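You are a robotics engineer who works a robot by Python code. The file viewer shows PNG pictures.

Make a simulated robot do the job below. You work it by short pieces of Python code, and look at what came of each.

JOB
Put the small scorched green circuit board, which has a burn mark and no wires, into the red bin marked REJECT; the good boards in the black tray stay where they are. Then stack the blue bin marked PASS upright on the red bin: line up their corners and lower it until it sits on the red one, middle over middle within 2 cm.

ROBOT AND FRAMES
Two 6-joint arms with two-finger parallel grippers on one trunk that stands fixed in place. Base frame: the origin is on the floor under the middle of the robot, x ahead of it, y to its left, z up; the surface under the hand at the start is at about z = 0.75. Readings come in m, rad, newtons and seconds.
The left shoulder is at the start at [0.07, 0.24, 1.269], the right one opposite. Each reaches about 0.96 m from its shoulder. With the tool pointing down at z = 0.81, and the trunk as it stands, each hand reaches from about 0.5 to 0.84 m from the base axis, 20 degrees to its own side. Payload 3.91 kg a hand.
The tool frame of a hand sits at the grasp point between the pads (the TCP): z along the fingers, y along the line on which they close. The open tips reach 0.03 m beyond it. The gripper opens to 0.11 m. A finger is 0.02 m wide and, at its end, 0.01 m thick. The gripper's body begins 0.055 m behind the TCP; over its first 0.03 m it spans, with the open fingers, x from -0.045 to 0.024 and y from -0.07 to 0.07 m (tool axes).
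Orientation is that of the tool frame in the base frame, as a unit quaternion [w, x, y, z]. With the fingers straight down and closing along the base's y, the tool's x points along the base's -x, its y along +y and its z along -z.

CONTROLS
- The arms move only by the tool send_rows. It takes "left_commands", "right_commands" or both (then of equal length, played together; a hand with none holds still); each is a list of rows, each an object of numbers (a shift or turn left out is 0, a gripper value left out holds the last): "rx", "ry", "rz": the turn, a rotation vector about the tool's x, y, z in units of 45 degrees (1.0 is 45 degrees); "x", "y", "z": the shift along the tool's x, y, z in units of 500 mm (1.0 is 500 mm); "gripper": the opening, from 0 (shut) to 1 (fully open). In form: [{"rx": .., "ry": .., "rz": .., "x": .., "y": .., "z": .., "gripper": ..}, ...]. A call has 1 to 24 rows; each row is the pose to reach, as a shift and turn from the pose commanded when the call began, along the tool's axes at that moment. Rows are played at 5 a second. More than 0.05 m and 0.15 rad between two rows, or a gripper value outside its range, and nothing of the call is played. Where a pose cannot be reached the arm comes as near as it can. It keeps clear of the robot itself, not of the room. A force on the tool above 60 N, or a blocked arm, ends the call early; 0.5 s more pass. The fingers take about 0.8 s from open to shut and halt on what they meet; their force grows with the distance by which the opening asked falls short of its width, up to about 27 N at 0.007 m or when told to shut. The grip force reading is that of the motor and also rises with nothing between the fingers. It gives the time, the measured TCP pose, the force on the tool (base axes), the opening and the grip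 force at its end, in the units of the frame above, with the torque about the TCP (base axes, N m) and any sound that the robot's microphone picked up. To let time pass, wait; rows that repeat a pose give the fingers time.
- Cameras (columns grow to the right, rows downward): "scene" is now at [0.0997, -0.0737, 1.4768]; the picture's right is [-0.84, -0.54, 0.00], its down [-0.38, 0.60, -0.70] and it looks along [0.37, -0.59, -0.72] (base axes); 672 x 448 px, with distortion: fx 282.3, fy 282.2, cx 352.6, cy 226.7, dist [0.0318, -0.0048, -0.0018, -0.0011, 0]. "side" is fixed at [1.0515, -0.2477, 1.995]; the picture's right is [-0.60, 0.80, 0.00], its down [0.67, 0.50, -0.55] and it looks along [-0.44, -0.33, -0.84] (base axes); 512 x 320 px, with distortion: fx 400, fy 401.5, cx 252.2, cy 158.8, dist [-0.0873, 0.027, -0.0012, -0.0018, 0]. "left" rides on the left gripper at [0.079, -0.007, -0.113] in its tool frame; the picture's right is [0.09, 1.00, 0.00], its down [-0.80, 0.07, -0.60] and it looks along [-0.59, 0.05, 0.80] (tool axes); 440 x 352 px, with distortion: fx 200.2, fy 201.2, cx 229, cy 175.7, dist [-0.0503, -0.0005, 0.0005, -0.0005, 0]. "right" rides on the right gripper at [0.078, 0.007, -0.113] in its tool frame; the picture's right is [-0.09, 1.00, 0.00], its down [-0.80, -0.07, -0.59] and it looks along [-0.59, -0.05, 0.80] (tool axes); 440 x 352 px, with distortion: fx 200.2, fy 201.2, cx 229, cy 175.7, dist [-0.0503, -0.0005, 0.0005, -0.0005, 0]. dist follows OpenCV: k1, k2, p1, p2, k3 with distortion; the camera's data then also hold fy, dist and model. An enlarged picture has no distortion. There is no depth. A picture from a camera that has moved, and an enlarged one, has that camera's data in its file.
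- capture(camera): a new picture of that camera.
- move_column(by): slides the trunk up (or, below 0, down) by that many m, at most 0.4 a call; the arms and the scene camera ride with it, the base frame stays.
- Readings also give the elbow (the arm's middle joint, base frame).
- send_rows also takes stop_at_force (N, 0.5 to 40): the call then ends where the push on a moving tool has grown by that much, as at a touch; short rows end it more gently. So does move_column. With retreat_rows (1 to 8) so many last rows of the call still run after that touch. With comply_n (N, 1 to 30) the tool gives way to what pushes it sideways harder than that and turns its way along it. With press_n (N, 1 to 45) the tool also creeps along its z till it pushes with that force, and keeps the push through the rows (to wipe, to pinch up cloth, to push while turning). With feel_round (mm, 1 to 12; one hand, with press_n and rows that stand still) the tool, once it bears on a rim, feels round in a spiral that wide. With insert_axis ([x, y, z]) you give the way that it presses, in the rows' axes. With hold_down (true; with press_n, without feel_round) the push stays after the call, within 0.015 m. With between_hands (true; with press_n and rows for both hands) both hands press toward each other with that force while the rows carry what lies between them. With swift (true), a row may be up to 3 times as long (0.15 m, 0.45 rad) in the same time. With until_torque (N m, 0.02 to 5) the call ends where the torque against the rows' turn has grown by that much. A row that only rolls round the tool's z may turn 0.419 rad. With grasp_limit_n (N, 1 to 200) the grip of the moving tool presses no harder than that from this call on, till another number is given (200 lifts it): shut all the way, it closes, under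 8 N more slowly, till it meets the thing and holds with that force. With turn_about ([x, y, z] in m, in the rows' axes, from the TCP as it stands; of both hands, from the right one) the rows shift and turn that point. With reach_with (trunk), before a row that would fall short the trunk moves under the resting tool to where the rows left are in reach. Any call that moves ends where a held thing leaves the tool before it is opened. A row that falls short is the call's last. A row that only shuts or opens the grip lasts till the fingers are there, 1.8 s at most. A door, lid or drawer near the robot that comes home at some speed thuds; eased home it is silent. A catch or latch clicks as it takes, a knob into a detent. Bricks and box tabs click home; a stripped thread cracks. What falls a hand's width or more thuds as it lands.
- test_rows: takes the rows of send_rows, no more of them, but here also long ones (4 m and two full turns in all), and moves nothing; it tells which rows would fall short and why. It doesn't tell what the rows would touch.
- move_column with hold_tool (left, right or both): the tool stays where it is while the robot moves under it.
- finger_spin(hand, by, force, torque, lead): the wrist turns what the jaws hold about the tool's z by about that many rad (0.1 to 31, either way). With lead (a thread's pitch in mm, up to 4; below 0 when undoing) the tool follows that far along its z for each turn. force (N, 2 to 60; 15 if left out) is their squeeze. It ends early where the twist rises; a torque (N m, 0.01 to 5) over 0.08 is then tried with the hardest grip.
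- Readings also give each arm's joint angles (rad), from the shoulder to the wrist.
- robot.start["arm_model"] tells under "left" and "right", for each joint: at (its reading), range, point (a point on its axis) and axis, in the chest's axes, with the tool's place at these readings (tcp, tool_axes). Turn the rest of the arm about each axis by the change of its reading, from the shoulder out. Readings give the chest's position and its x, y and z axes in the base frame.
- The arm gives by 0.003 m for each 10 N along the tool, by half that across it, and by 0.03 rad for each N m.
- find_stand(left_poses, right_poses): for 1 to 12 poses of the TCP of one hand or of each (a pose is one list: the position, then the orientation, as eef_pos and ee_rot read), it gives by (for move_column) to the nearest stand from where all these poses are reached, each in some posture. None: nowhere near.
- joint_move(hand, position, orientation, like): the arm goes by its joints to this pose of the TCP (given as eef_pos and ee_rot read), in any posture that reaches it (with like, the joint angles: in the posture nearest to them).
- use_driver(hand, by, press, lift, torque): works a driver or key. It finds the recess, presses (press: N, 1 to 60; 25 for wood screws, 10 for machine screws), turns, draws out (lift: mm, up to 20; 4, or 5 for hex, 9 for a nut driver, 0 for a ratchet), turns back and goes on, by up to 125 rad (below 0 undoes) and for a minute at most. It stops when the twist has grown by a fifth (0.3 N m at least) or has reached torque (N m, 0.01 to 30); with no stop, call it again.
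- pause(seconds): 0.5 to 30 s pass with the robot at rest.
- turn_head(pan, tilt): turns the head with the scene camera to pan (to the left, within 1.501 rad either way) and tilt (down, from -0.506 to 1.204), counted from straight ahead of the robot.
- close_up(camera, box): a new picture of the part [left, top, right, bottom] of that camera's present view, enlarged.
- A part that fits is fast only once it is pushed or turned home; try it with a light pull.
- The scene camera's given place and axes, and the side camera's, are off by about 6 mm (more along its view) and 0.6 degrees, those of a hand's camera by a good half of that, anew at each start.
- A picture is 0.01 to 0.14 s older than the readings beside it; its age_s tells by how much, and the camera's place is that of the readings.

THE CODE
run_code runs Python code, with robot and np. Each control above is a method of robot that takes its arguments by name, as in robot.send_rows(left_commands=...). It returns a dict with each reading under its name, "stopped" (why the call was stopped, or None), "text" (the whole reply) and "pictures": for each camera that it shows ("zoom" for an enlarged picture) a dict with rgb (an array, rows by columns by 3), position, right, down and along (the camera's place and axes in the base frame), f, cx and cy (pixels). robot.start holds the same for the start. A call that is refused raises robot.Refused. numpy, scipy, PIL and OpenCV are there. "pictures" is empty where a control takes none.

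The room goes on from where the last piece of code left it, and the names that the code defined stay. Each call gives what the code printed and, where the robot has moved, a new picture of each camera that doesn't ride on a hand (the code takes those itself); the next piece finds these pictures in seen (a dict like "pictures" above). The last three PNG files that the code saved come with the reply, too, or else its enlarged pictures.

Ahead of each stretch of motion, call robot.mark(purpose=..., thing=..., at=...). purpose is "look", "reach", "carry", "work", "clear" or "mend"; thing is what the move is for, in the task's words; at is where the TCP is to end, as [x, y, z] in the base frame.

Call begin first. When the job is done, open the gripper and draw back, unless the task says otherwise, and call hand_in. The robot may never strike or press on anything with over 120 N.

Request:
begin()

```text
The code runs in /workdir/runs/start0.
t: 0.0
left_eef_pos: [0.7229, 0.2385, 0.9526]
left_ee_rot: [-0.001, 0.0, 1.0, 0.001]
left_force: [0.5, 0.3, 0.1]
left_moment: [-0.02, 0.02, 0.01]
left_finger_gap: 0.1099
left_gripper_force: 0.1
left_joint angles: [0.836, 0.0, 0.0, 1.18, 0.0, -2.014, 0.0]
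left_elbow: [0.3858, 0.2383, 1.0081]
right_eef_pos: [0.3681, -0.4162, 1.1168]
right_ee_rot: [0.0, -0.001, 1.0, 0.001]
right_force: [0.0, 0.3, -0.6]
right_moment: [0.0, 0.0, -0.01]
right_finger_gap: 0.1099
right_gripper_force: 0.1
right_joint angles: [0.019, 1.765, 0.0, 2.327, 1.724, -1.45, 0.745]
right_elbow: [0.0871, -0.6412, 1.3473]
trunk travel left (down, up): [-0.764, 0.176]
chest position: [0.0031, -0.0013, 1.2679]
chest axes: [[1.0, 0.0002, -0.0029], [-0.0002, 1.0, 0.0013], [0.0029, -0.0013, 1.0]]
head pan, tilt: [-1.005, 0.794]
at 0 s; pictures: scene, side
```

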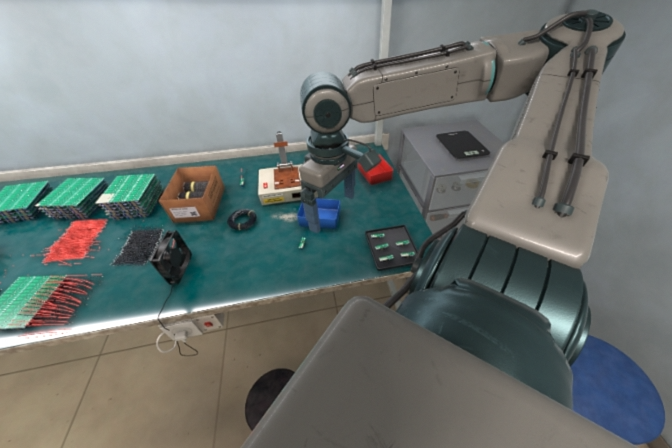

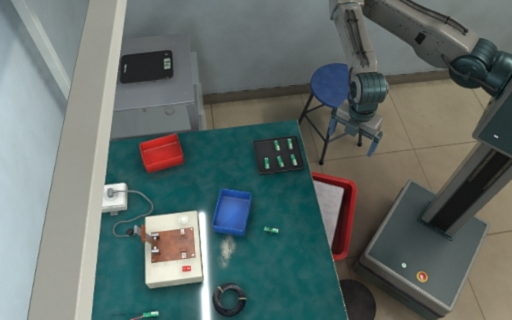

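```python
from PIL import Image
import cv2
print(robot.start.keys())
for k,v in robot.start['pictures'].items():
    print(k,{a:b for a,b in v.items() if a!='rgb'})
print(robot.start['arm_model'])
z1=robot.close_up(camera='side',box=[130,120,310,260])
z2=robot.close_up(camera='scene',box=[270,140,430,280])
z3=robot.close_up(camera='side',box=[235,205,305,255])
print({a:b for a,b in z1['pictures']['zoom'].items() if a!='rgb'})
print(z1['text'])
```

```text
dict_keys(['stopped', 'text', 't', 'left_eef_pos', 'left_ee_rot', 'left_force', 'left_moment', 'left_finger_gap', 'left_gripper_force', 'left_joint angles', 'left_elbow', 'right_eef_pos', 'right_ee_rot', 'right_force', 'right_moment', 'right_finger_gap', 'right_gripper_force', 'right_joint angles', 'right_elbow', 'trunk travel left (down, up)', 'chest position', 'chest axes', 'head pan, tilt', 'pictures', 'arm_model'])
scene {'position': array([ 0.0997, -0.0737,  1.4768]), 'right': array([-0.8441, -0.5361,  0.0017]), 'down': array([-0.3847,  0.6034, -0.6985]), 'along': array([ 0.3735, -0.5903, -0.7156]), 'f': 282.3, 'cx': 352.6, 'cy': 226.7, 'fy': 282.2, 'dist': array([ 0.0318, -0.0048, -0.0018, -0.0011,  0.    ]), 'model': 'radial', 'age_s': 0.1}
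right {'position': array([ 0.2882, -0.4097,  1.2298]), 'right': array([ 8.760e-02,  9.961e-01, -8.000e-04]), 'down': array([ 0.801 , -0.0699,  0.5947]), 'along': array([ 0.5923, -0.0527, -0.8039]), 'f': 200.2, 'cx': 229.0, 'cy': 175.7, 'fy': 201.2, 'dist': array([-0.0503, -0.0005,  0.0005, -0.0005,  0.    ]), 'model': 'radial', 'age_s': 0.093}
left {'position': array([0.6441, 0.2324, 1.0668]), 'right': array([-8.850e-02,  9.961e-01,  7.000e-04]), 'down': array([0.8019, 0.0708, 0.5932]), 'along': array([ 0.5908,  0.053 , -0.805 ]), 'f': 200.2, 'cx': 229.0, 'cy': 175.7, 'fy': 201.2, 'dist': array([-0.0503, -0.0005,  0.0005, -0.0005,  0.    ]), 'model': 'radial', 'age_s': 0.099}
side {'position': array([ 1.0515, -0.2477,  1.995 ]), 'right': array([-0.6014,  0.799 ,  0.    ]), 'down': array([ 0.6679,  0.5027, -0.5487]), 'along': array([-0.4384, -0.33  , -0.836 ]), 'f': 400.0, 'cx': 252.2, 'cy': 158.8, 'fy': 401.5, 'dist': array([-0.0873,  0.027 , -0.0012, -0.0018,  0.    ]), 'model': 'radial', 'age_s': 0.095}
{'left': {'at': [0.83584, 0.00017, 0.0, 1.18002, 0.00017, -2.01411, -0.00017], 'range': [[-1.15192, 2.96706], [-0.40143, 2.56563], [0.0, 0.0], [0.03491, 2.51327], [-2.86234, 2.86234], [-2.00713, 2.00713], [-3.00197, 3.00197]], 'point': [[0.0664, 0.1675, 0.0007], [0.0664, 0.2417, 0.0006], [0.1579, 0.2416, -0.0817], [0.3847, 0.2414, -0.2586], [0.4972, 0.2415, -0.2267], [0.7178, 0.2416, -0.1207], [0.7181, 0.2416, -0.1757]], 'axis': [[0.0, -1.0, 0.0013], [0.6684, 0.001, 0.7438], [0.0, 0.0, 0.0], [0.0002, -1.0, 0.0012], [-0.9013, -0.0007, -0.4332], [0.0001, -1.0, 0.0013], [-0.0047, 0.0013, 1.0]], 'slides': [False, False, False, False, False, False, False], 'tcp': [0.7187, 0.2414, -0.3107], 'tool_axes': [[-1.0, 0.0001, -0.0047], [0.0001, 1.0, -0.0013], [0.0047, -0.0013, -1.0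]]}, 'right': {'at': [0.01955, 1.76523, 0.0, 2.32722, 1.72473, -1.45089, 0.74438], 'range': [[-1.15192, 2.96706], [-0.40143, 2.56563], [0.0, 0.0], [0.03491, 2.51327], [-2.86234, 2.86234], [-2.00713, 2.00713], [-3.00197, 3.00197]], 'point': [[0.0664, -0.1641, 0.0011], [0.0664, -0.2383, 0.0012], [0.0658, -0.359, 0.0251], [0.0846, -0.6405, 0.0814], [0.1824, -0.5772, 0.071], [0.3611, -0.4124, 0.0423], [0.3614, -0.4125, -0.0127]], 'axis': [[0.0, -1.0, 0.0013], [-0.9998, 0.0, -0.0223], [0.0, 0.0, 0.0], [-0.0219, 0.1946, 0.9806], [0.7301, 0.6732, -0.1173], [0.6783, -0.7348, 0.0046], [0.0049, -0.0017, -1.0]], 'slides': [False, False, False, False, False, False, False], 'tcp': [0.362, -0.4127, -0.1477], 'tool_axes': [[-1.0, -0.001, -0.0049], [-0.001, 1.0, -0.0017], [0.0049, -0.0017, -1.0]]}}
{'position': array([ 1.0515, -0.2477,  1.995 ]), 'right': array([-0.6014,  0.799 ,  0.    ]), 'down': array([ 0.6679,  0.5027, -0.5487]), 'along': array([-0.4384, -0.33  , -0.836 ]), 'f': 907.0, 'cx': 330.0, 'cy': 88.1, 'age_s': 0.095}
2.27 times; it has an f, cx and cy of its own
at 0 s; pictures: 002_zoom.png, 003_zoom.png, 004_zoom.png
```

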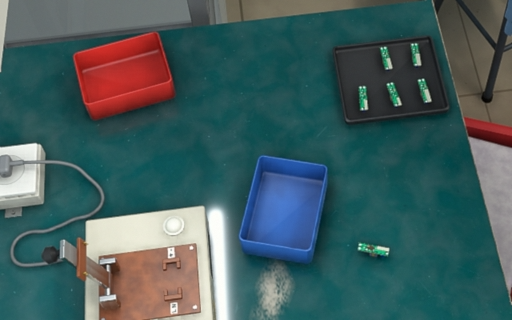

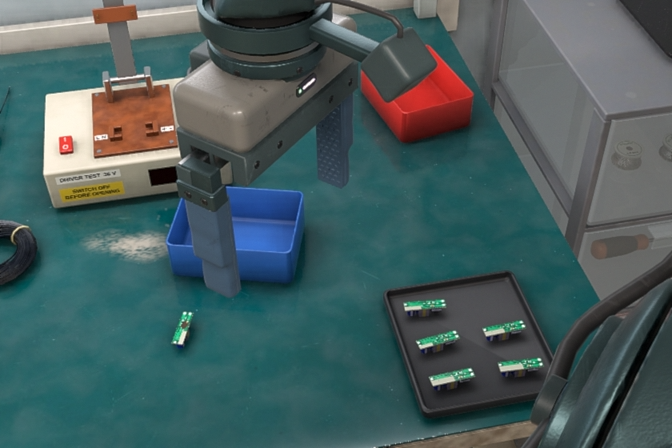

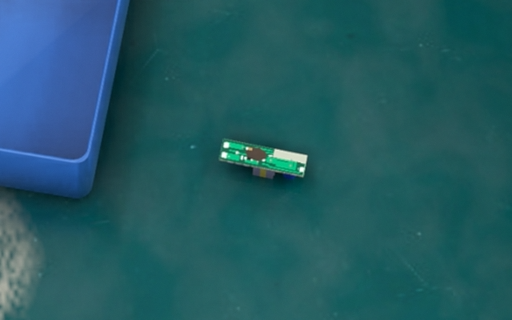

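```python
def ray(p,u,v):
    if 'dist' in p and p.get('dist') is not None:
        K=np.array([[p['f'],0,p['cx']],[0,p.get('fy',p['f']),p['cy']],[0,0,1]])
        x,y=cv2.undistortPoints(np.array([[[u,v]]],float),K,np.array(p['dist'],float))[0,0]
    else:
        x=(u-p['cx'])/p['f'];y=(v-p['cy'])/p.get('fy',p['f'])
    d=np.array(p['along'])+x*np.array(p['right'])+y*np.array(p['down'])
    return np.array(p['position']),d/np.linalg.norm(d)
def onz(p,u,v,z):
    o,d=ray(p,u,v);return o+d*(z-o[2])/d[2]
def tri(*obs):
    A=np.zeros((3,3));b=np.zeros(3);rs=[]
    for p,u,v in obs:
        o,d=ray(p,u,v);M=np.eye(3)-np.outer(d,d);A+=M;b+=M@o;rs.append((o,M))
    X=np.linalg.solve(A,b)
    return X,[float(np.linalg.norm(M@(X-o))) for o,M in rs]
def proj(p,X):
    X=np.atleast_2d(X)-np.array(p['position'])
    c=np.stack([X@np.array(p['right']),X@np.array(p['down']),X@np.array(p['along'])],1)
    K=np.array([[p['f'],0,p['cx']],[0,p.get('fy',p['f']),p['cy']],[0,0,1]])
    d=np.array(p['dist'],float) if p.get('dist') is not None else np.zeros(5)
    return cv2.projectPoints(c,np.zeros(3),np.zeros(3),K,d)[0][:,0]
def zoom(cam,box):
    return robot.close_up(camera=cam,box=box)['pictures']['zoom']
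Z={}
Z['s_board']=z3['pictures']['zoom']
Z['s_all']=z1['pictures']['zoom'];Z['c_all']=z2['pictures']['zoom']
Z['s_blue']=zoom('side',[188,183,276,238])
Z['s_red']=zoom('side',[120,126,204,179])
Z['c_blue']=zoom('scene',[265,185,376,259])
```

```text
at 0 s; pictures: 005_zoom.png, 006_zoom.png, 007_zoom.png
```

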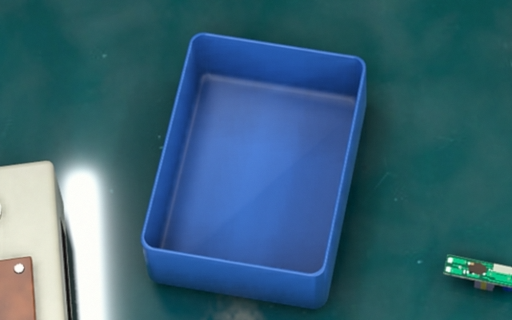

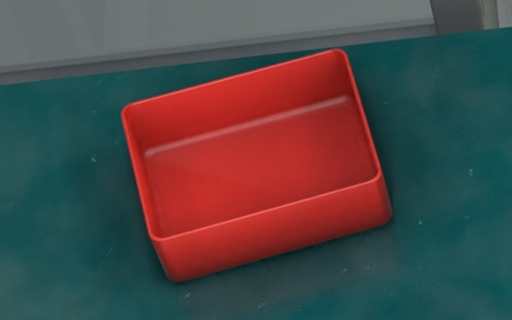

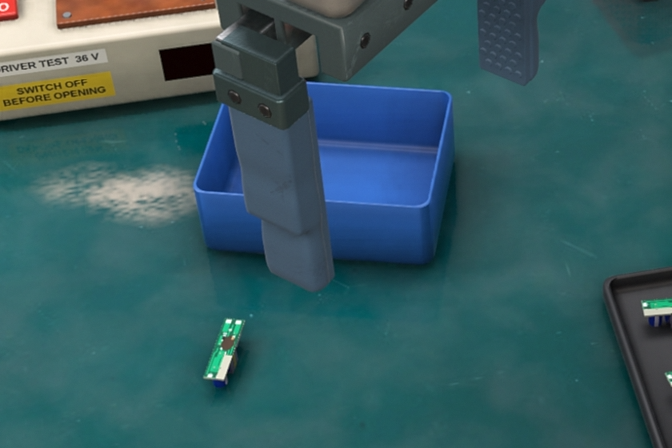

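```python
Z['c_red']=zoom('scene',[320,130,431,204])
Z['c_board']=zoom('scene',[278,226,328,259])
r=robot.capture(camera='right');Z['r0']=r['pictures']['right']
Image.fromarray(Z['c_red']['rgb']).save('a.png');Image.fromarray(Z['c_board']['rgb']).save('b.png');Image.fromarray(Z['r0']['rgb']).resize((880,704)).save('c.png')
```

```text
at 0 s; pictures: a.png, b.png, c.png
```

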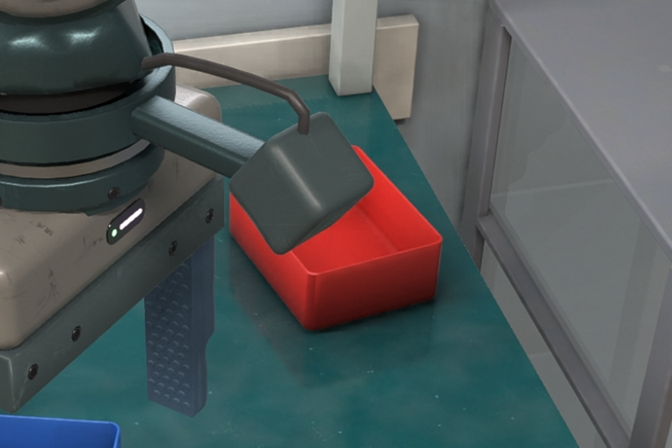

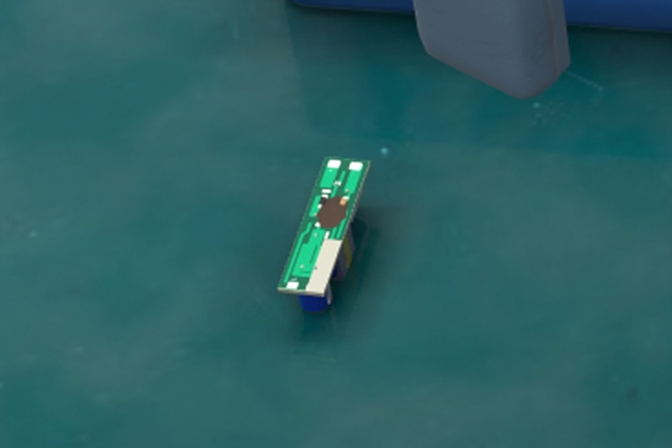

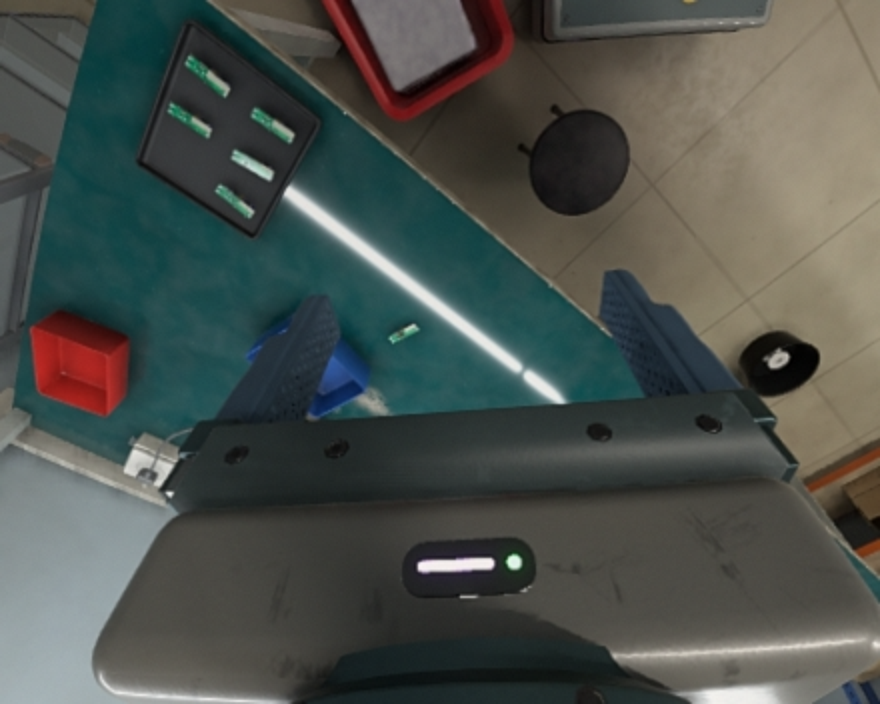

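```python
np.set_printoptions(precision=4,suppress=True)
print('board')
B=[]
for (a,b) in [((223,139),(325,157)),((220,160),(371,160)),((304,177),(324,294)),((307,154),(278,290))]:
    pass
# try both assignment
s=[(223,139),(220,160),(304,177),(307,154)]
c=[(371,160),(325,157),(278,290),(324,294)]
for a,b in zip(s,c):
    X,e=tri((Z['s_board'],*a),(Z['c_board'],*b));print(X,e);B.append(X)
B=np.array(B);print(B.mean(0),[np.linalg.norm(B[i]-B[(i+1)%4]) for i in range(4)])
print('blue')
for a,b in [((195,32),(453,92)),((367,58),(431,208)),((326,277),(192,192))]:
    print(tri((Z['s_blue'],*a),(Z['c_blue'],*b)))
print('blue bottom')
print(tri((Z['s_blue'],323,309),(Z['c_blue'],206,250)))
print('red')
for a,b in [((345,47),(444,240)),((383,177),(310,276))]:
    print(tri((Z['s_red'],*a),(Z['c_red'],*b)))
print(tri((Z['s_red'],391,221),(Z['c_red'],312,331)))
Z['r_red']=zoom('right',[0,140,88,210])
Z['r_board']=zoom('right',[165,135,240,195])
Z['r_blue']=zoom('right',[110,140,210,220])
```

```text
board
[ 0.5894 -0.5421  0.7471] [0.0005251369141721623, 0.0005251369141723111]
[ 0.6    -0.5364  0.7472] [0.0005940579634303462, 0.0005940579634303386]
[ 0.5812 -0.4955  0.7471] [0.0005125473717744227, 0.0005125473717746932]
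[ 0.5702 -0.5009  0.7478] [0.00011191007169899363, 0.0001119100716989343]
[ 0.5852 -0.5187  0.7473] [np.float64(0.01203045884766629), np.float64(0.04503164481844734), np.float64(0.012313330610199406), np.float64(0.04545770008008057)]
blue
(array([ 0.5773, -0.7382,  0.7825]), [0.0005780131960289172, 0.0005780131960288654])
(array([ 0.5297, -0.6454,  0.7826]), [0.0005234747425166121, 0.0005234747425164191])
(array([ 0.6547, -0.5799,  0.7838]), [0.0007616544036012821, 0.0007616544036011169])
blue bottom
(array([ 0.655 , -0.5828,  0.7329]), [0.0004085840845029525, 0.0004085840845028401])
red
(array([ 0.4972, -1.0247,  0.7827]), [0.0008885765851779455, 0.0008885765851779447])
(array([ 0.556 , -0.9386,  0.7818]), [0.00016607215057555158, 0.0001660721505758309])
(array([ 0.5555, -0.9431,  0.7307]), [0.0018849834041793638, 0.0018849834041792441])
at 0 s; pictures: 011_zoom.png, 012_zoom.png, 013_zoom.png
```

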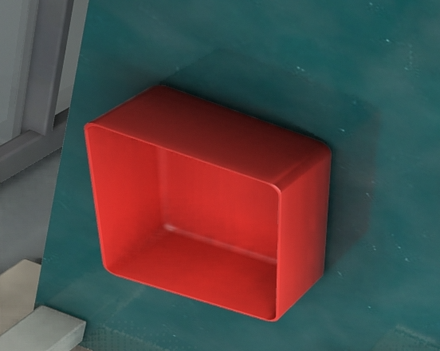

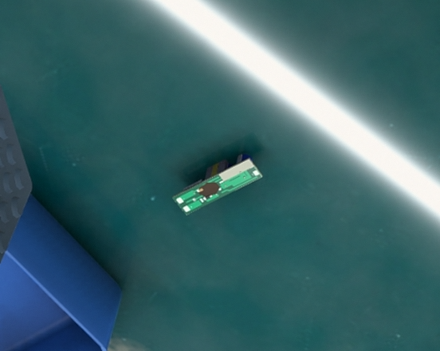

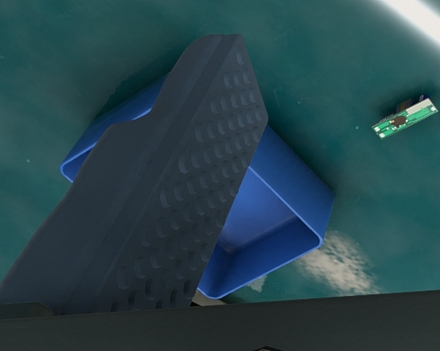

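```python
h=[(173,197),(186,215),(263,177),(251,158)]
for a,b,d in zip(s,c,h):
    print(tri((Z['s_board'],*a),(Z['c_board'],*b),(Z['r_board'],*d)), tri((Z['s_board'],*a),(Z['r_board'],*d))[0])
for a,b,d in [((345,47),(444,240),(83,122)),((383,177),(310,276),(281,187))]:
    print(tri((Z['s_red'],*a),(Z['c_red'],*b),(Z['r_red'],*d)),tri((Z['s_red'],*a),(Z['r_red'],*d))[0])
for a,d in [((120,106),(104,273)),((152,241),(277,323))]:
    print(tri((Z['s_red'],*a),(Z['r_red'],*d)))
from scipy.spatial.transform import Rotation as Rot
from scipy.optimize import least_squares
AM=robot.start['arm_model']['right']
def fk(q,chest):
    R=np.eye(3);t=np.zeros(3);pts=[]
    for i in range(7):
        ax=np.array(AM['axis'][i]);p=np.array(AM['point'][i])
        pts.append(R@p+t+chest)
        if np.linalg.norm(ax)<.5: continue
        Ri=Rot.from_rotvec(ax/np.linalg.norm(ax)*(q[i]-AM['at'][i])).as_matrix()
        t=R@(p-Ri@p)+t;R=R@Ri
    return R@np.array(AM['tcp'])+t+chest, R@np.array(AM['tool_axes']).T, np.array(pts)
q0=np.array(robot.start['right_joint angles']);ch0=np.array(robot.start['chest position'])
print(fk(q0,ch0))
for e in [0.035,0.1,0.2,0.3,0.4,0.5,0.6]:
    q=q0.copy();q[3]=e;P=fk(q,ch0)[2];print(e,np.linalg.norm(P[5]-P[1]))
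```

```text
(array([ 0.5931, -0.5384,  0.7569]), [0.0009457217204236533, 0.00860921819756846, 0.008483263985275538]) [ 0.5968 -0.5361  0.7663]
(array([ 0.6037, -0.5331,  0.7572]), [0.00048740701412898827, 0.008782063693561206, 0.008624613671250425]) [ 0.6074 -0.531   0.7669]
(array([ 0.585 , -0.4924,  0.757 ]), [0.0006604370517108833, 0.008666446293095832, 0.008561190325297369]) [ 0.5888 -0.4907  0.7667]
(array([ 0.5739, -0.4973,  0.7574]), [0.0016900572579990997, 0.008348300386478621, 0.008391089330951146]) [ 0.5777 -0.4957  0.7671]
(array([ 0.5029, -1.0173,  0.7935]), [0.00045031274745700907, 0.010379492014057985, 0.010634730195749656]) [ 0.5087 -1.0086  0.8052]
(array([ 0.5611, -0.9314,  0.7925]), [0.0009275217232403198, 0.01016324364964499, 0.010316697534003782]) [ 0.5659 -0.9246  0.8036]
(array([ 0.6238, -1.0871,  0.8054]), [0.0006589941685839038, 0.0006589941685837187])
(array([ 0.6807, -1.002 ,  0.8046]), [0.0009984837850611989, 0.0009984837850612223])
(array([ 0.3653, -0.414 ,  1.12  ]), array([[-1.    , -0.0003,  0.0055],
       [-0.0003,  1.    , -0.0014],
       [-0.0055, -0.0014, -1.    ]]), array([[ 0.0695, -0.1654,  1.269 ],
       [ 0.0695, -0.2396,  1.2691],
       [ 0.0689, -0.3603,  1.293 ],
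       [ 0.0877, -0.6418,  1.3492],
       [ 0.1856, -0.5785,  1.3388],
       [ 0.3643, -0.4138,  1.31  ],
       [ 0.3646, -0.4139,  1.255 ]]))
0.035 0.7706324225547116
0.1 0.7710900143917337
0.2 0.770210541334575
0.3 0.7674140640388661
0.4 0.7627076614942637
0.5 0.7561032504436924
0.6 0.7476175599370243
at 0 s; pictures: none, as the robot has not moved
```

```python
S0=robot.start['pictures']['side'];C0=robot.start['pictures']['scene'];L0=robot.start['pictures']['left'];R0=robot.start['pictures']['right']
print('edge',[onz(S0,*p,0.75) for p in [(299,121),(348,319),(110,140)]],[onz(C0,*p,0.75) for p in [(0,338),(200,308),(400,275)]])
print('tray',[onz(S0,*p,0.76) for p in [(253,140),(297,136),(304,169),(258,175)]])
print('tester',[onz(S0,*p,0.80) for p in [(145,217),(197,211),(203,277),(146,285)]])
Image.fromarray(L0['rgb']).resize((880,704)).save('a.png')
Z['s_hand']=zoom('side',[310,85,430,160]);Image.fromarray(Z['s_hand']['rgb']).resize((1024,640)).save('b.png')
Z['c_hand']=zoom('scene',[265,130,430,240]);Image.fromarray(Z['c_hand']['rgb']).resize((1344,896)).save('c.png')
```

```text
edge [array([ 0.1435, -0.6981,  0.75  ]), array([ 0.6832, -0.1649,  0.75  ]), array([ 0.6609, -1.2317,  0.75  ])] [array([1.0145, 0.1356, 0.75  ]), array([ 0.6667, -0.1781,  0.75  ]), array([ 0.2442, -0.576 ,  0.75  ])]
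tray [array([ 0.3338, -0.7841,  0.76  ]), array([ 0.2169, -0.6604,  0.76  ]), array([ 0.3258, -0.5579,  0.76  ]), array([ 0.4468, -0.6767,  0.76  ])]
tester [array([ 0.8187, -0.8635,  0.8   ]), array([ 0.6985, -0.7414,  0.8   ]), array([ 0.8537, -0.5822,  0.8   ]), array([ 0.9764, -0.7022,  0.8   ])]
at 0 s; pictures: a.png, b.png, c.png
```

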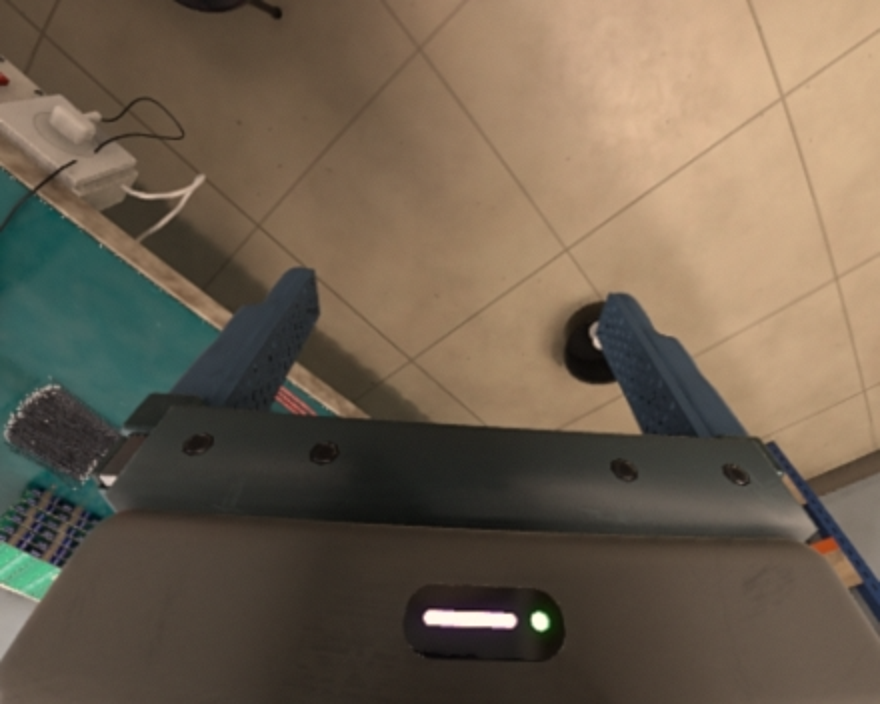

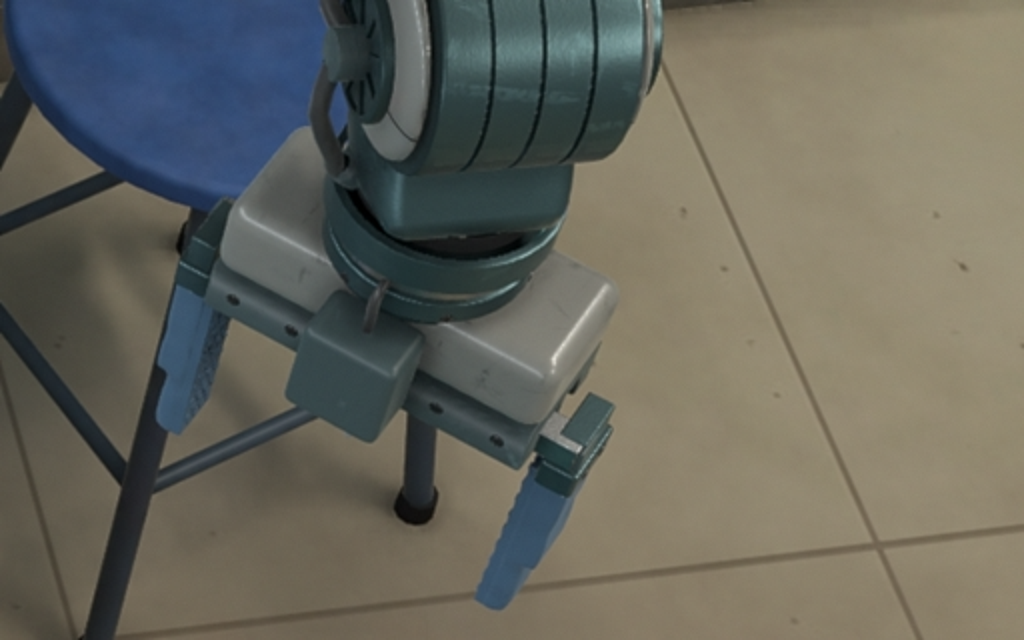

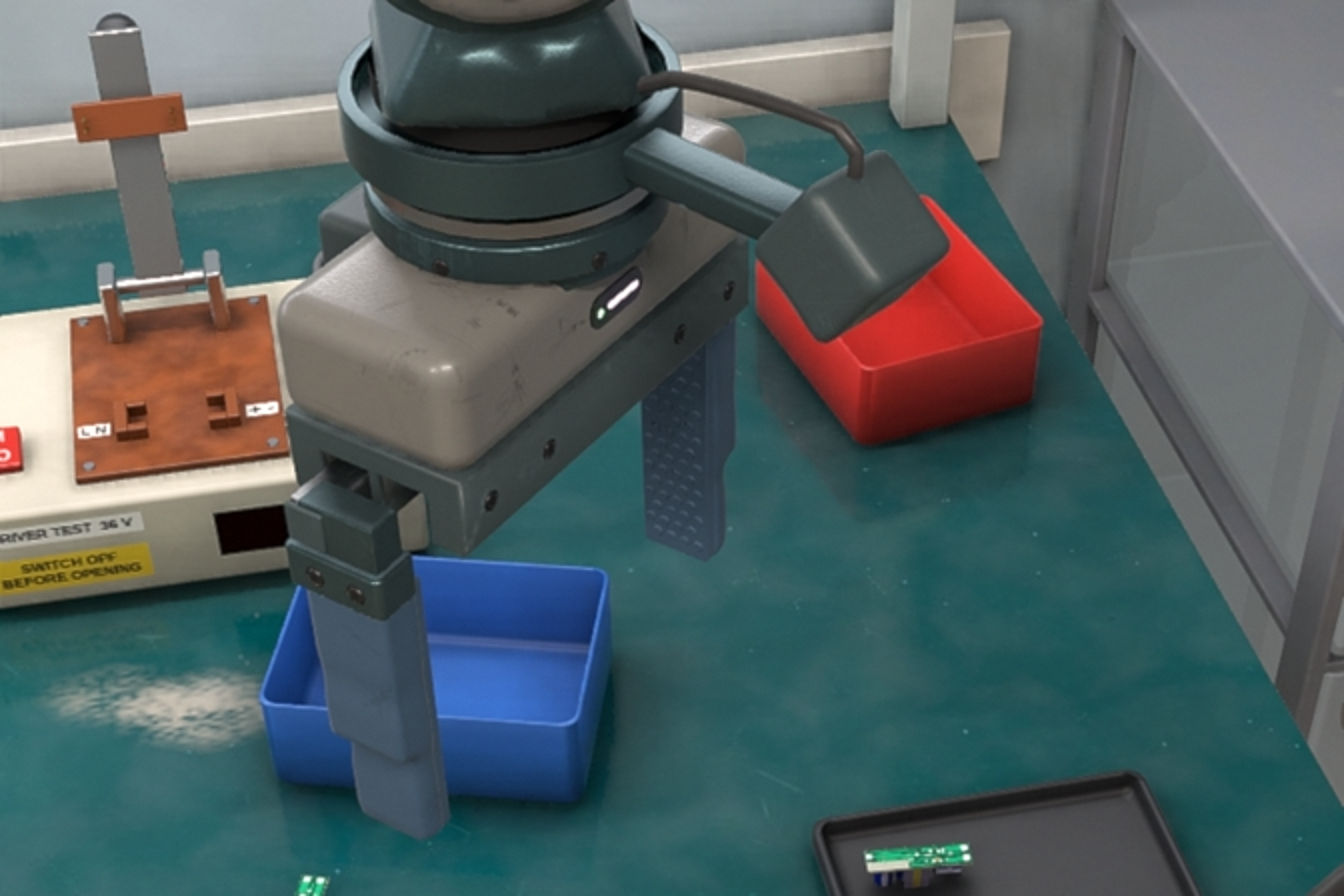

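```python
def q2R(q): return Rot.from_quat([q[1],q[2],q[3],q[0]]).as_matrix()
def R2q(R):
    x=Rot.from_matrix(R).as_quat();return [float(x[3]),float(x[0]),float(x[1]),float(x[2])]
p_st=np.array(robot.start['right_eef_pos']);R_st=q2R(robot.start['right_ee_rot'])
def tips(p,R,gap):
    out=[]
    for sg in (1,-1):
        out.append(np.array([p+R@np.array([x,sg*y,0.03]) for x,y in [(0.01,gap/2),(-0.01,gap/2),(-0.01,gap/2+0.01),(0.01,gap/2+0.01)]]))
    return out
def overlay(pic,polys,name,sc=2,cols=None):
    im=cv2.resize(pic['rgb'],None,fx=sc,fy=sc,interpolation=cv2.INTER_CUBIC)
    for i,P in enumerate(polys):
        uv=(proj(pic,P)+0.5)*sc-0.5
        cv2.polylines(im,[np.round(uv*16).astype(np.int32)],True,cols[i] if cols else (255,255,0),1,cv2.LINE_AA,4)
    Image.fromarray(im).save(name)
T=tips(p_st,R_st,0.11)
overlay(Z['s_hand'],T,'a.png');overlay(Z['c_hand'],T,'b.png')
Z['r_tips']=zoom('right',[120,70,350,254]);overlay(Z['r_tips'],T,'c.png',3)
```

```text
at 0 s; pictures: a.png, b.png, c.png
```

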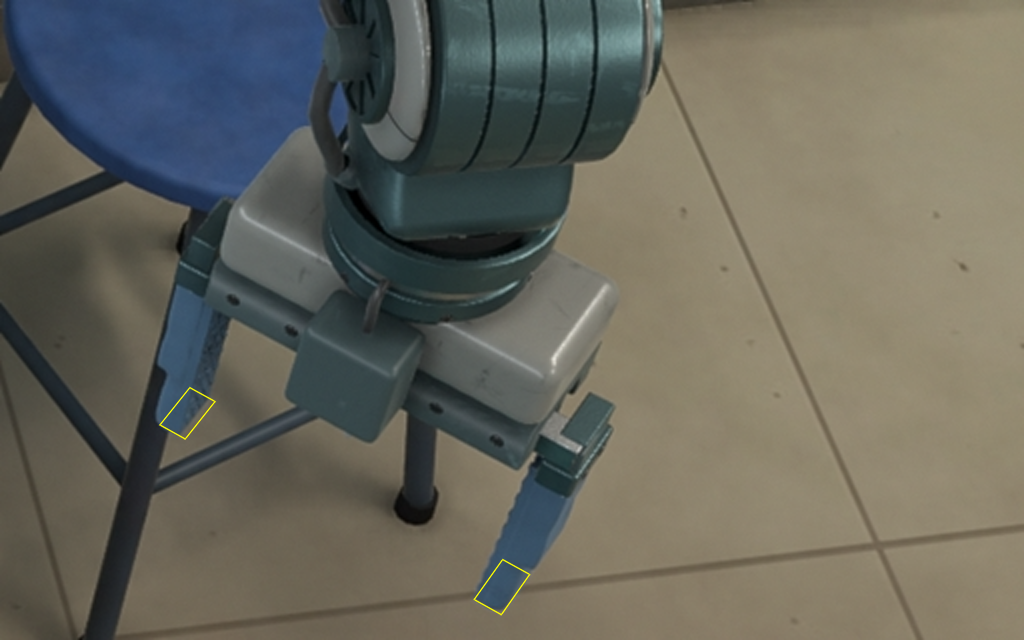

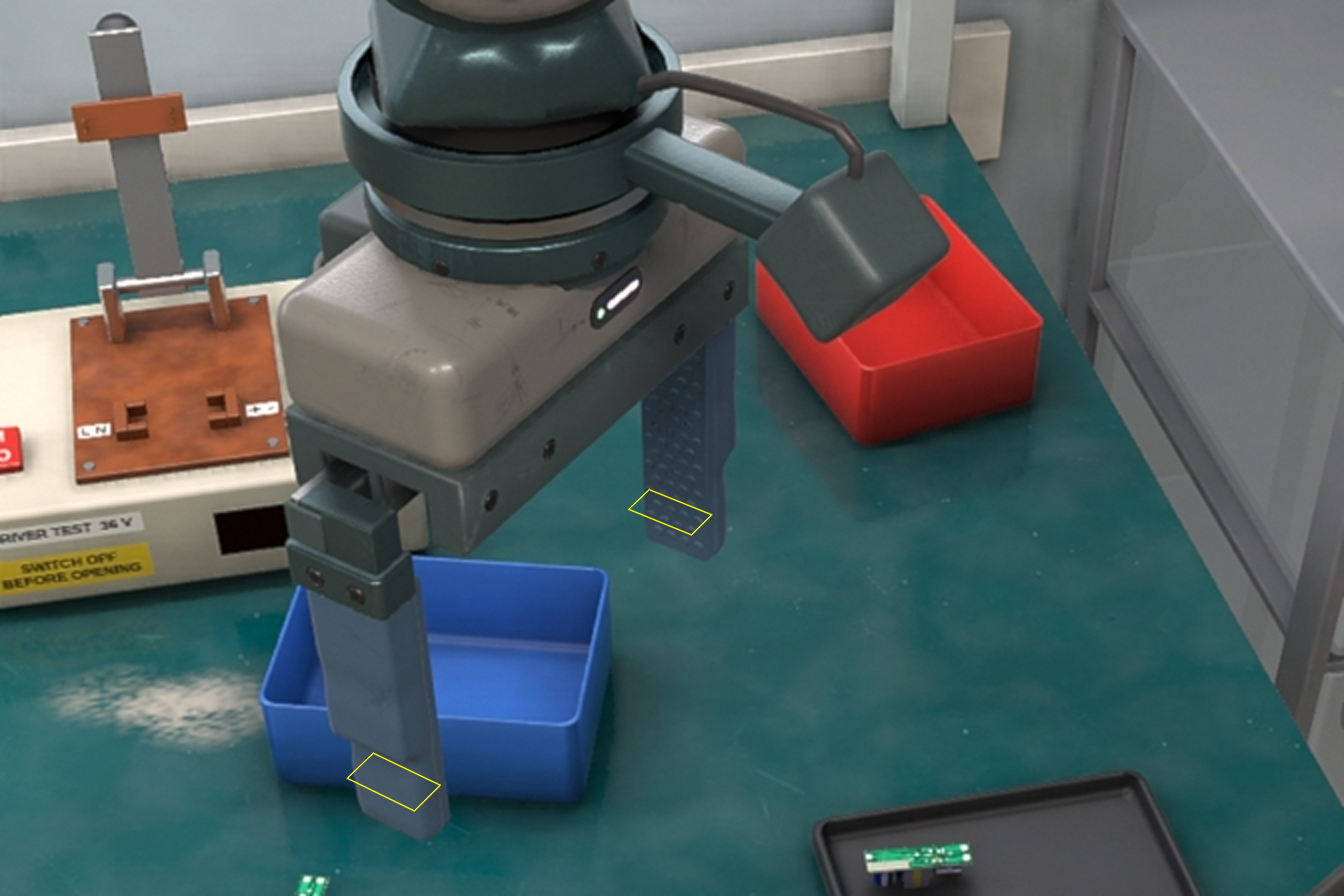

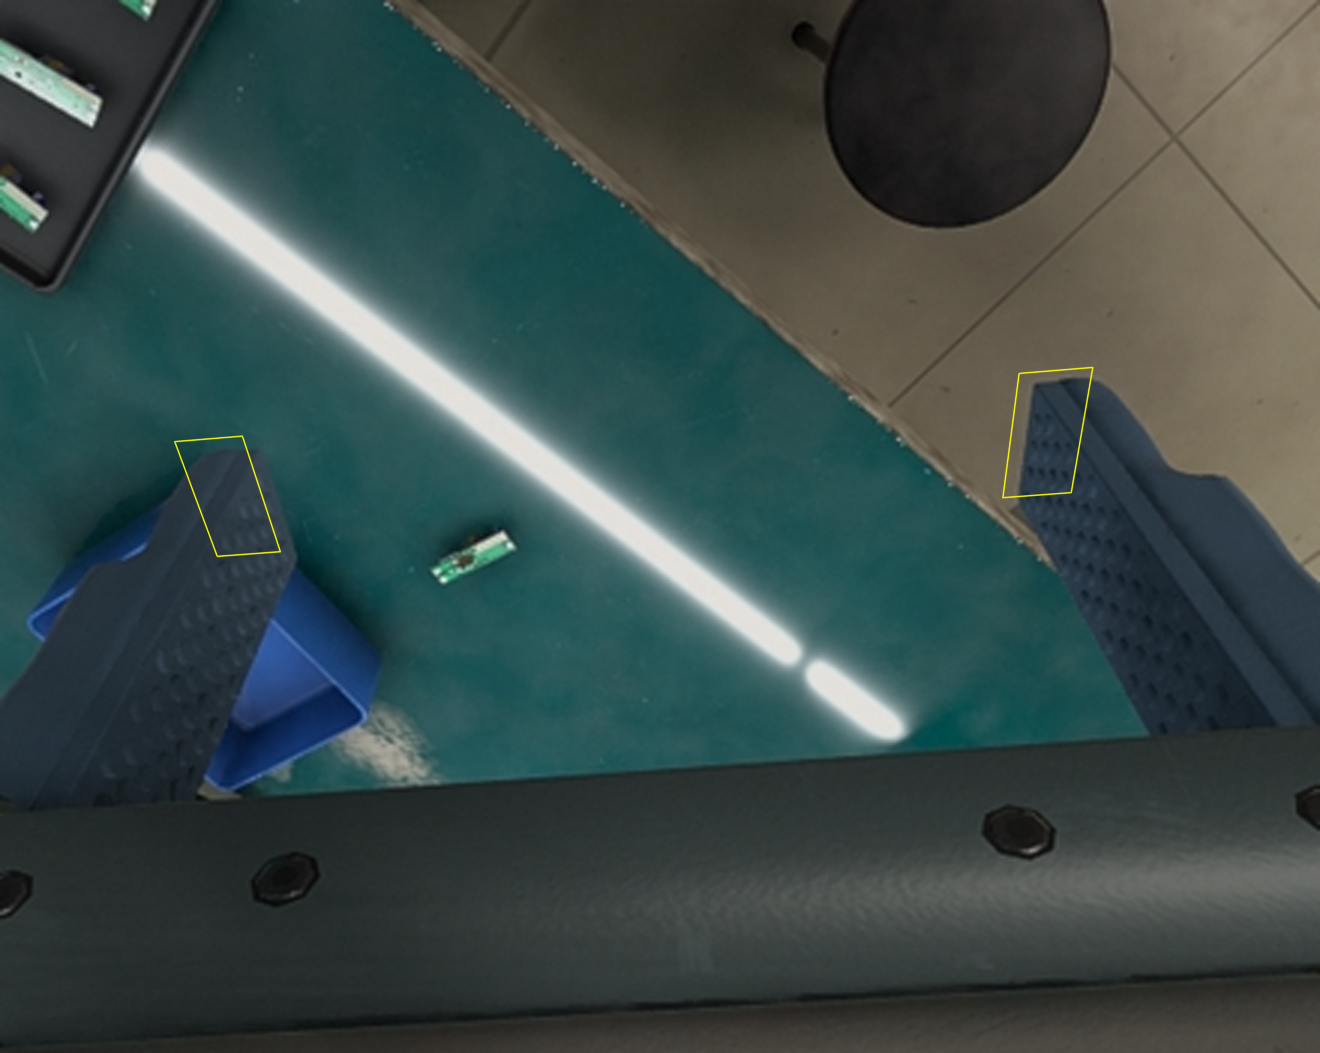

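```python
CAMI={'s':0,'c':1,'r':2}
def corr(pic,e):
    M=np.array([pic['right'],pic['down'],pic['along']],float).T
    U,_,Vt=np.linalg.svd(M);M=U@Vt
    p=dict(pic);p['position']=np.array(pic['position'])+M@e[:3]
    M2=M@Rot.from_rotvec(e[3:]).as_matrix()
    p['right'],p['down'],p['along']=M2.T
    return p
OBS=[] # (name,pickey,u,v,sigma)
KNOWN={}
for i in range(4):
    OBS+=[(f'b{i}','s_board',*s[i],1.5),(f'b{i}','c_board',*c[i],1.5),(f'b{i}','r_board',*h[i],1.0)]
OBS+=[('r0','s_red',345,47,2),('r0','c_red',444,240,2),('r0','r_red',83,122,2),('r1','s_red',383,177,2),('r1','c_red',310,276,2),('r1','r_red',281,187,2),
('r3','s_red',120,106,2),('r3','r_red',104,273,2),('r2','s_red',152,241,2),('r2','r_red',277,323,2),
('u0','s_blue',195,32,2),('u0','c_blue',453,92,2),('u1','s_blue',367,58,2),('u1','c_blue',431,208,2),('u2','s_blue',326,277,2),('u2','c_blue',192,192,2),('u2','r_blue',326,243,2),('u0','r_blue',58,169,2),('u3','r_blue',212,302,2),('u3','s_blue',140,247,2)]
KNOWN['tA1']=T[0][2];KNOWN['tB1']=T[1][1];KNOWN['tA3']=T[0][3];KNOWN['tB0']=T[1][0];KNOWN['tA0']=T[0][0];KNOWN['tAi']=T[0][1]
OBS+=[('tA1','s_hand',499/2,613/2,2),('tB1','s_hand',180/2,436/2,2),('tA3','c_hand',425/2,842/2,2),('tB0','c_hand',707/2,562/2,2),('tB1','c_hand',644/2,537/2,2),
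('tB0','r_tips',259/3,448/3,1.5),('tB1','r_tips',297/3,562/3,1.5),('tA0','r_tips',1035/3,382/3,1.5),('tAi','r_tips',1019/3,507/3,1.5)]
def bundle(extra=None,verbose=True):
    names=sorted({o[0] for o in OBS if o[0] not in KNOWN})
    X0=[tri(*[(Z[o[1]],o[2],o[3]) for o in OBS if o[0]==n])[0] for n in names]
    sig=np.array([[.005,.005,.008,.008,.008,.008]]*2+[[.003,.003,.004,.005,.005,.005]])
    def res(x):
        E=x[:18].reshape(3,6);P=dict(zip(names,x[18:].reshape(-1,3)));P.update(KNOWN)
        r=list((E/sig).ravel());cache={}
        for n,k,u,v,sg in OBS:
            if k not in cache: cache[k]=corr(Z[k],E[CAMI[k[0]]])
            r+=list((proj(cache[k],P[n])[0]-[u,v])/sg)
        zs=np.array([P[n][2] for n in ['r0','r1','r2','r3','u0','u1','u2','u3']]);r+=list((zs-zs.mean())/0.0007)
        if extra: r+=extra(P)
        return np.array(r)
    sol=least_squares(res,np.concatenate([np.zeros(18),np.ravel(X0)]),x_scale=0.005)
    E=sol.x[:18].reshape(3,6);P=dict(zip(names,sol.x[18:].reshape(-1,3)))
    sd=np.sqrt(np.diag(np.linalg.inv(sol.jac.T@sol.jac)))
    if verbose:
        print('cost',sol.cost,len(sol.fun));print(E)
        for i,n in enumerate(names):print(n,P[n],sd[18+3*i:21+3*i])
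    return E,P
E,P=bundle()
```

```text
cost 9.272268700321503 108
[[ 0.0015 -0.0001  0.0027  0.0004 -0.0006  0.0017]
 [ 0.0025 -0.0041  0.002   0.0058 -0.0112  0.0007]
 [-0.0025 -0.0009 -0.0002  0.0052 -0.0006  0.004 ]]
b0 [ 0.5941 -0.5383  0.7628] [0.0018 0.0015 0.0029]
b1 [ 0.6049 -0.5333  0.7626] [0.0018 0.0015 0.0029]
b2 [ 0.5863 -0.4928  0.7623] [0.0017 0.0013 0.0028]
b3 [ 0.5751 -0.4974  0.7631] [0.0017 0.0013 0.0028]
r0 [ 0.5044 -1.0128  0.7997] [0.0023 0.0043 0.0029]
r1 [ 0.5621 -0.9273  0.7994] [0.0023 0.0036 0.0029]
r2 [ 0.6768 -1.0059  0.7995] [0.0029 0.0043 0.0029]
r3 [ 0.6194 -1.0918  0.7996] [0.0028 0.0049 0.0029]
u0 [ 0.5829 -0.7305  0.7995] [0.002  0.0024 0.0029]
u1 [ 0.5353 -0.6396  0.7993] [0.0018 0.002  0.0029]
u2 [ 0.659  -0.5758  0.7995] [0.0021 0.0018 0.0028]
u3 [ 0.7069 -0.6691  0.7995] [0.0025 0.0023 0.0029]
at 0 s; pictures: none, as the robot has not moved
```

```python
def toolR(az,lean,top=False):
    az=np.radians(az);a=np.radians(lean);r=np.array([np.cos(az),np.sin(az),0]);k=np.array([0,0,1.])
    z=np.sin(a)*r-np.cos(a)*k;x=-np.cos(a)*r-np.sin(a)*k
    if top:x=-x
    return np.array([x,np.cross(z,x),z]).T
IDX=[0,1,3,4,5,6]
def ik(p,R,chest,qs):
    def f(x):
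        q=np.zeros(7);q[IDX]=x;pp,RR,_=fk(q,chest)
        return np.concatenate([pp-p,0.3*Rot.from_matrix(RR@R.T).as_rotvec()])
    sol=least_squares(f,np.array(qs)[IDX],method='lm');q=np.zeros(7);q[IDX]=sol.x
    return q,np.linalg.norm(sol.fun)
from scipy.spatial.transform import Slerp
def follow(q,poses,chest,n=12,lab=None):
    for j,(p,R) in enumerate(poses):
        p0,R0_,_=fk(q,chest);sl=Slerp([0,1],Rot.from_matrix([R0_,R]));worst=0;qs=[]
        for t in np.linspace(0,1,n+1)[1:]:
            q,e=ik(p0+(np.array(p)-p0)*t,sl(t).as_matrix(),chest,q);worst=max(worst,e);qs.append(q)
        Pn=fk(q,chest)[2];qs=np.array(qs)
        print(lab[j] if lab else j,'q',np.round(q[IDX],2),'err %.4f'%worst,'elbow',np.round(Pn[3],2),'wrist',np.round(Pn[5],2),'maxstep %.2f'%np.abs(np.diff(qs,axis=0)).max())
    return q
RC=np.mean([P[f'r{i}'] for i in range(4)],0);UC=np.mean([P[f'u{i}'] for i in range(4)],0);BC=np.mean([P[f'b{i}'] for i in range(4)],0)
raz=-34.5;uaz=26.8
d=(P['b0']+P['b1']-P['b2']-P['b3']);baz=np.degrees(np.arctan2(d[1],d[0]));print(RC,UC,BC,baz)
def binpt(C,az,u,v,z):
    a=np.radians(az);return np.array([C[0]+u*np.cos(a)-v*np.sin(a),C[1]+u*np.sin(a)+v*np.cos(a),z])
ch=ch0+[0.003,-0.002,-0.28]
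for lean in [0,10,20]:
    R=toolR(baz,lean);print('lean',lean)
    follow(q0,[(np.array([BC[0],BC[1],0.755])-0.03*R[:,2],R)],ch)
Rb=toolR(baz,0);Rd=toolR(-50,48)
poses=[([BC[0],BC[1],0.84],Rb),([BC[0],BC[1],0.784],Rb),([BC[0],BC[1]-0.02,0.88],Rb),(binpt(RC,raz,-0.015,0.008,0.85)-0.024*Rd[:,2],Rd),(binpt(RC,raz,-0.015,0.008,0.778)-0.024*Rd[:,2],Rd),
(binpt(RC,raz,-0.06,0.02,0.88),Rd),(binpt(UC,uaz,-0.035,0.05,0.86),toolR(uaz,45)),(binpt(UC,uaz,-0.035,0.05,0.795),toolR(uaz,45)),(binpt(UC,uaz,-0.035,0.05,0.88),toolR(uaz,45)),(binpt(RC,raz,-0.035,0.05,0.88),toolR(raz,45)),(binpt(RC,raz,-0.035,0.05,0.845),toolR(raz,45))]
q=follow(q0,poses,ch,lab='over pick lift overred drop out overblue gripblue liftblue overred stack'.split())
print(robot.find_stand(right_poses=[[float(x) for x in p]+R2q(R) for p,R in poses])['text'])
```

```text
[ 0.5907 -1.0094  0.7995] [ 0.621  -0.6538  0.7994] [ 0.5901 -0.5155  0.7627] -65.20711818000753
lean 0
0 q [-0.78  2.48  1.52  2.51 -0.83  1.1 ] err 0.0000 elbow [ 0.31 -0.49  1.21] wrist [ 0.59 -0.52  0.98] maxstep 0.12
lean 10
0 q [-0.75  2.51  1.64  2.22 -0.72  1.38] err 0.0000 elbow [ 0.31 -0.48  1.22] wrist [ 0.57 -0.48  0.97] maxstep 0.12
lean 20
0 q [-0.74  2.55  1.74  1.89 -0.67  1.72] err 0.0000 elbow [ 0.32 -0.47  1.23] wrist [ 0.56 -0.45  0.96] maxstep 0.12
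over q [-0.68  2.48  1.52  2.51 -0.94  1.1 ] err 0.0000 elbow [ 0.29 -0.49  1.23] wrist [ 0.59 -0.52  1.03] maxstep 0.11
pick q [-0.78  2.48  1.52  2.51 -0.83  1.1 ] err 0.0000 elbow [ 0.31 -0.49  1.21] wrist [ 0.59 -0.52  0.97] maxstep 0.01
lift q [-0.62  2.46  1.46  2.51 -1.04  1.06] err 0.0000 elbow [ 0.27 -0.5   1.24] wrist [ 0.59 -0.54  1.07] maxstep 0.02
overred q [-1.07  2.09  0.56  2.69 -0.47  0.01] err 0.0000 elbow [ 0.26 -0.6   1.07] wrist [ 0.48 -0.87  0.99] maxstep 0.39
drop q [-1.29  2.1   0.52  2.98 -0.38 -0.13] err 0.0000 elbow [ 0.28 -0.59  1.03] wrist [ 0.48 -0.87  0.92] maxstep 0.03
out q [-0.77  2.01  0.81  2.11 -0.45  0.36] err 0.0000 elbow [ 0.21 -0.61  1.1 ] wrist [ 0.46 -0.85  1.01] maxstep 0.08
overblue q [ 0.01  1.57  1.53  2.02 -0.92 -0.66] err 0.0146 elbow [ 0.09 -0.65  0.99] wrist [ 0.45 -0.69  0.99] maxstep 0.21
gripblue q [-0.1   1.52  1.53  2.01 -0.82 -0.73] err 0.0010 elbow [ 0.09 -0.65  0.97] wrist [ 0.45 -0.69  0.93] maxstep 0.04
liftblue q [ 0.06  1.57  1.53  2.   -0.97 -0.63] err 0.0036 elbow [ 0.09 -0.65  0.99] wrist [ 0.45 -0.69  1.02] maxstep 0.02
overred q [ 1.13  1.05  0.56  0.62 -1.13 -0.3 ] err 0.0012 elbow [ 0.26 -0.6   0.92] wrist [ 0.48 -0.87  1.01] maxstep 0.18
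stack q [ 1.04  1.06  0.57  0.68 -1.07 -0.29] err 0.0000 elbow [ 0.26 -0.6   0.9 ] wrist [ 0.48 -0.87  0.98] maxstep 0.01
by: None
at 0 s; pictures: scene, side
```

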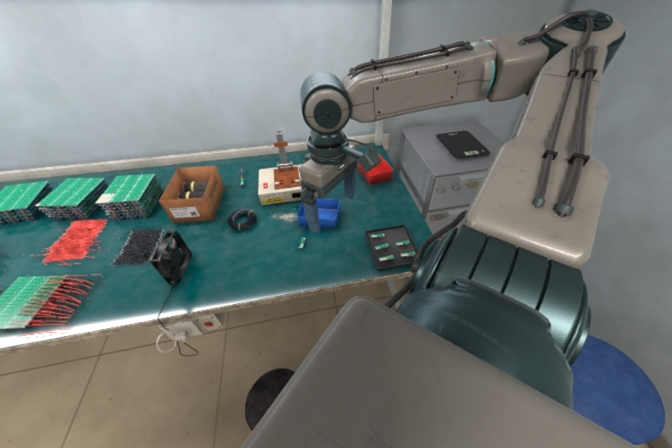

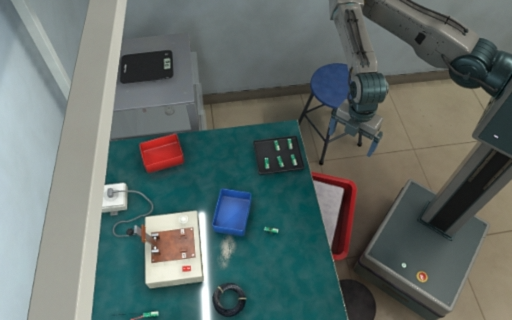

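```python
def fs(*ps):
    r=robot.find_stand(right_poses=[[float(x) for x in p]+R2q(R) for p,R in ps]);return r.get('by',r['text'])
for l,pp in zip('over pick lift overred drop out overblue gripblue liftblue overred stack'.split(),poses):
    print(l,fs(pp))
for lean in [40,45,50,55]:
    for u in [-0.045,-0.035,-0.025,-0.015]:
        a=(binpt(RC,raz,u,0.05,0.845),toolR(raz,lean));b=(binpt(UC,uaz,u,0.05,0.795),toolR(uaz,lean));b2=(binpt(UC,uaz,u,0.05,0.86),toolR(uaz,lean))
        print(lean,u,'uw %.3f'%(u-0.19*np.sin(np.radians(lean))),fs(a),fs(a,b,b2))
```

```text
over -0.1
pick -0.1
lift -0.1
overred None
drop None
out -0.2
overblue -0.1
gripblue -0.2
liftblue -0.1
overred None
stack None
40 -0.045 uw -0.167 None None
40 -0.035 uw -0.157 None None
40 -0.025 uw -0.147 None None
40 -0.015 uw -0.137 None None
45 -0.045 uw -0.179 None None
45 -0.035 uw -0.169 None None
45 -0.025 uw -0.159 None None
45 -0.015 uw -0.149 None None
50 -0.045 uw -0.191 None None
50 -0.035 uw -0.181 None None
50 -0.025 uw -0.171 None None
50 -0.015 uw -0.161 None None
55 -0.045 uw -0.201 -0.3 None
55 -0.035 uw -0.191 None None
55 -0.025 uw -0.181 None None
55 -0.015 uw -0.171 None None
at 0 s; pictures: scene, side
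```

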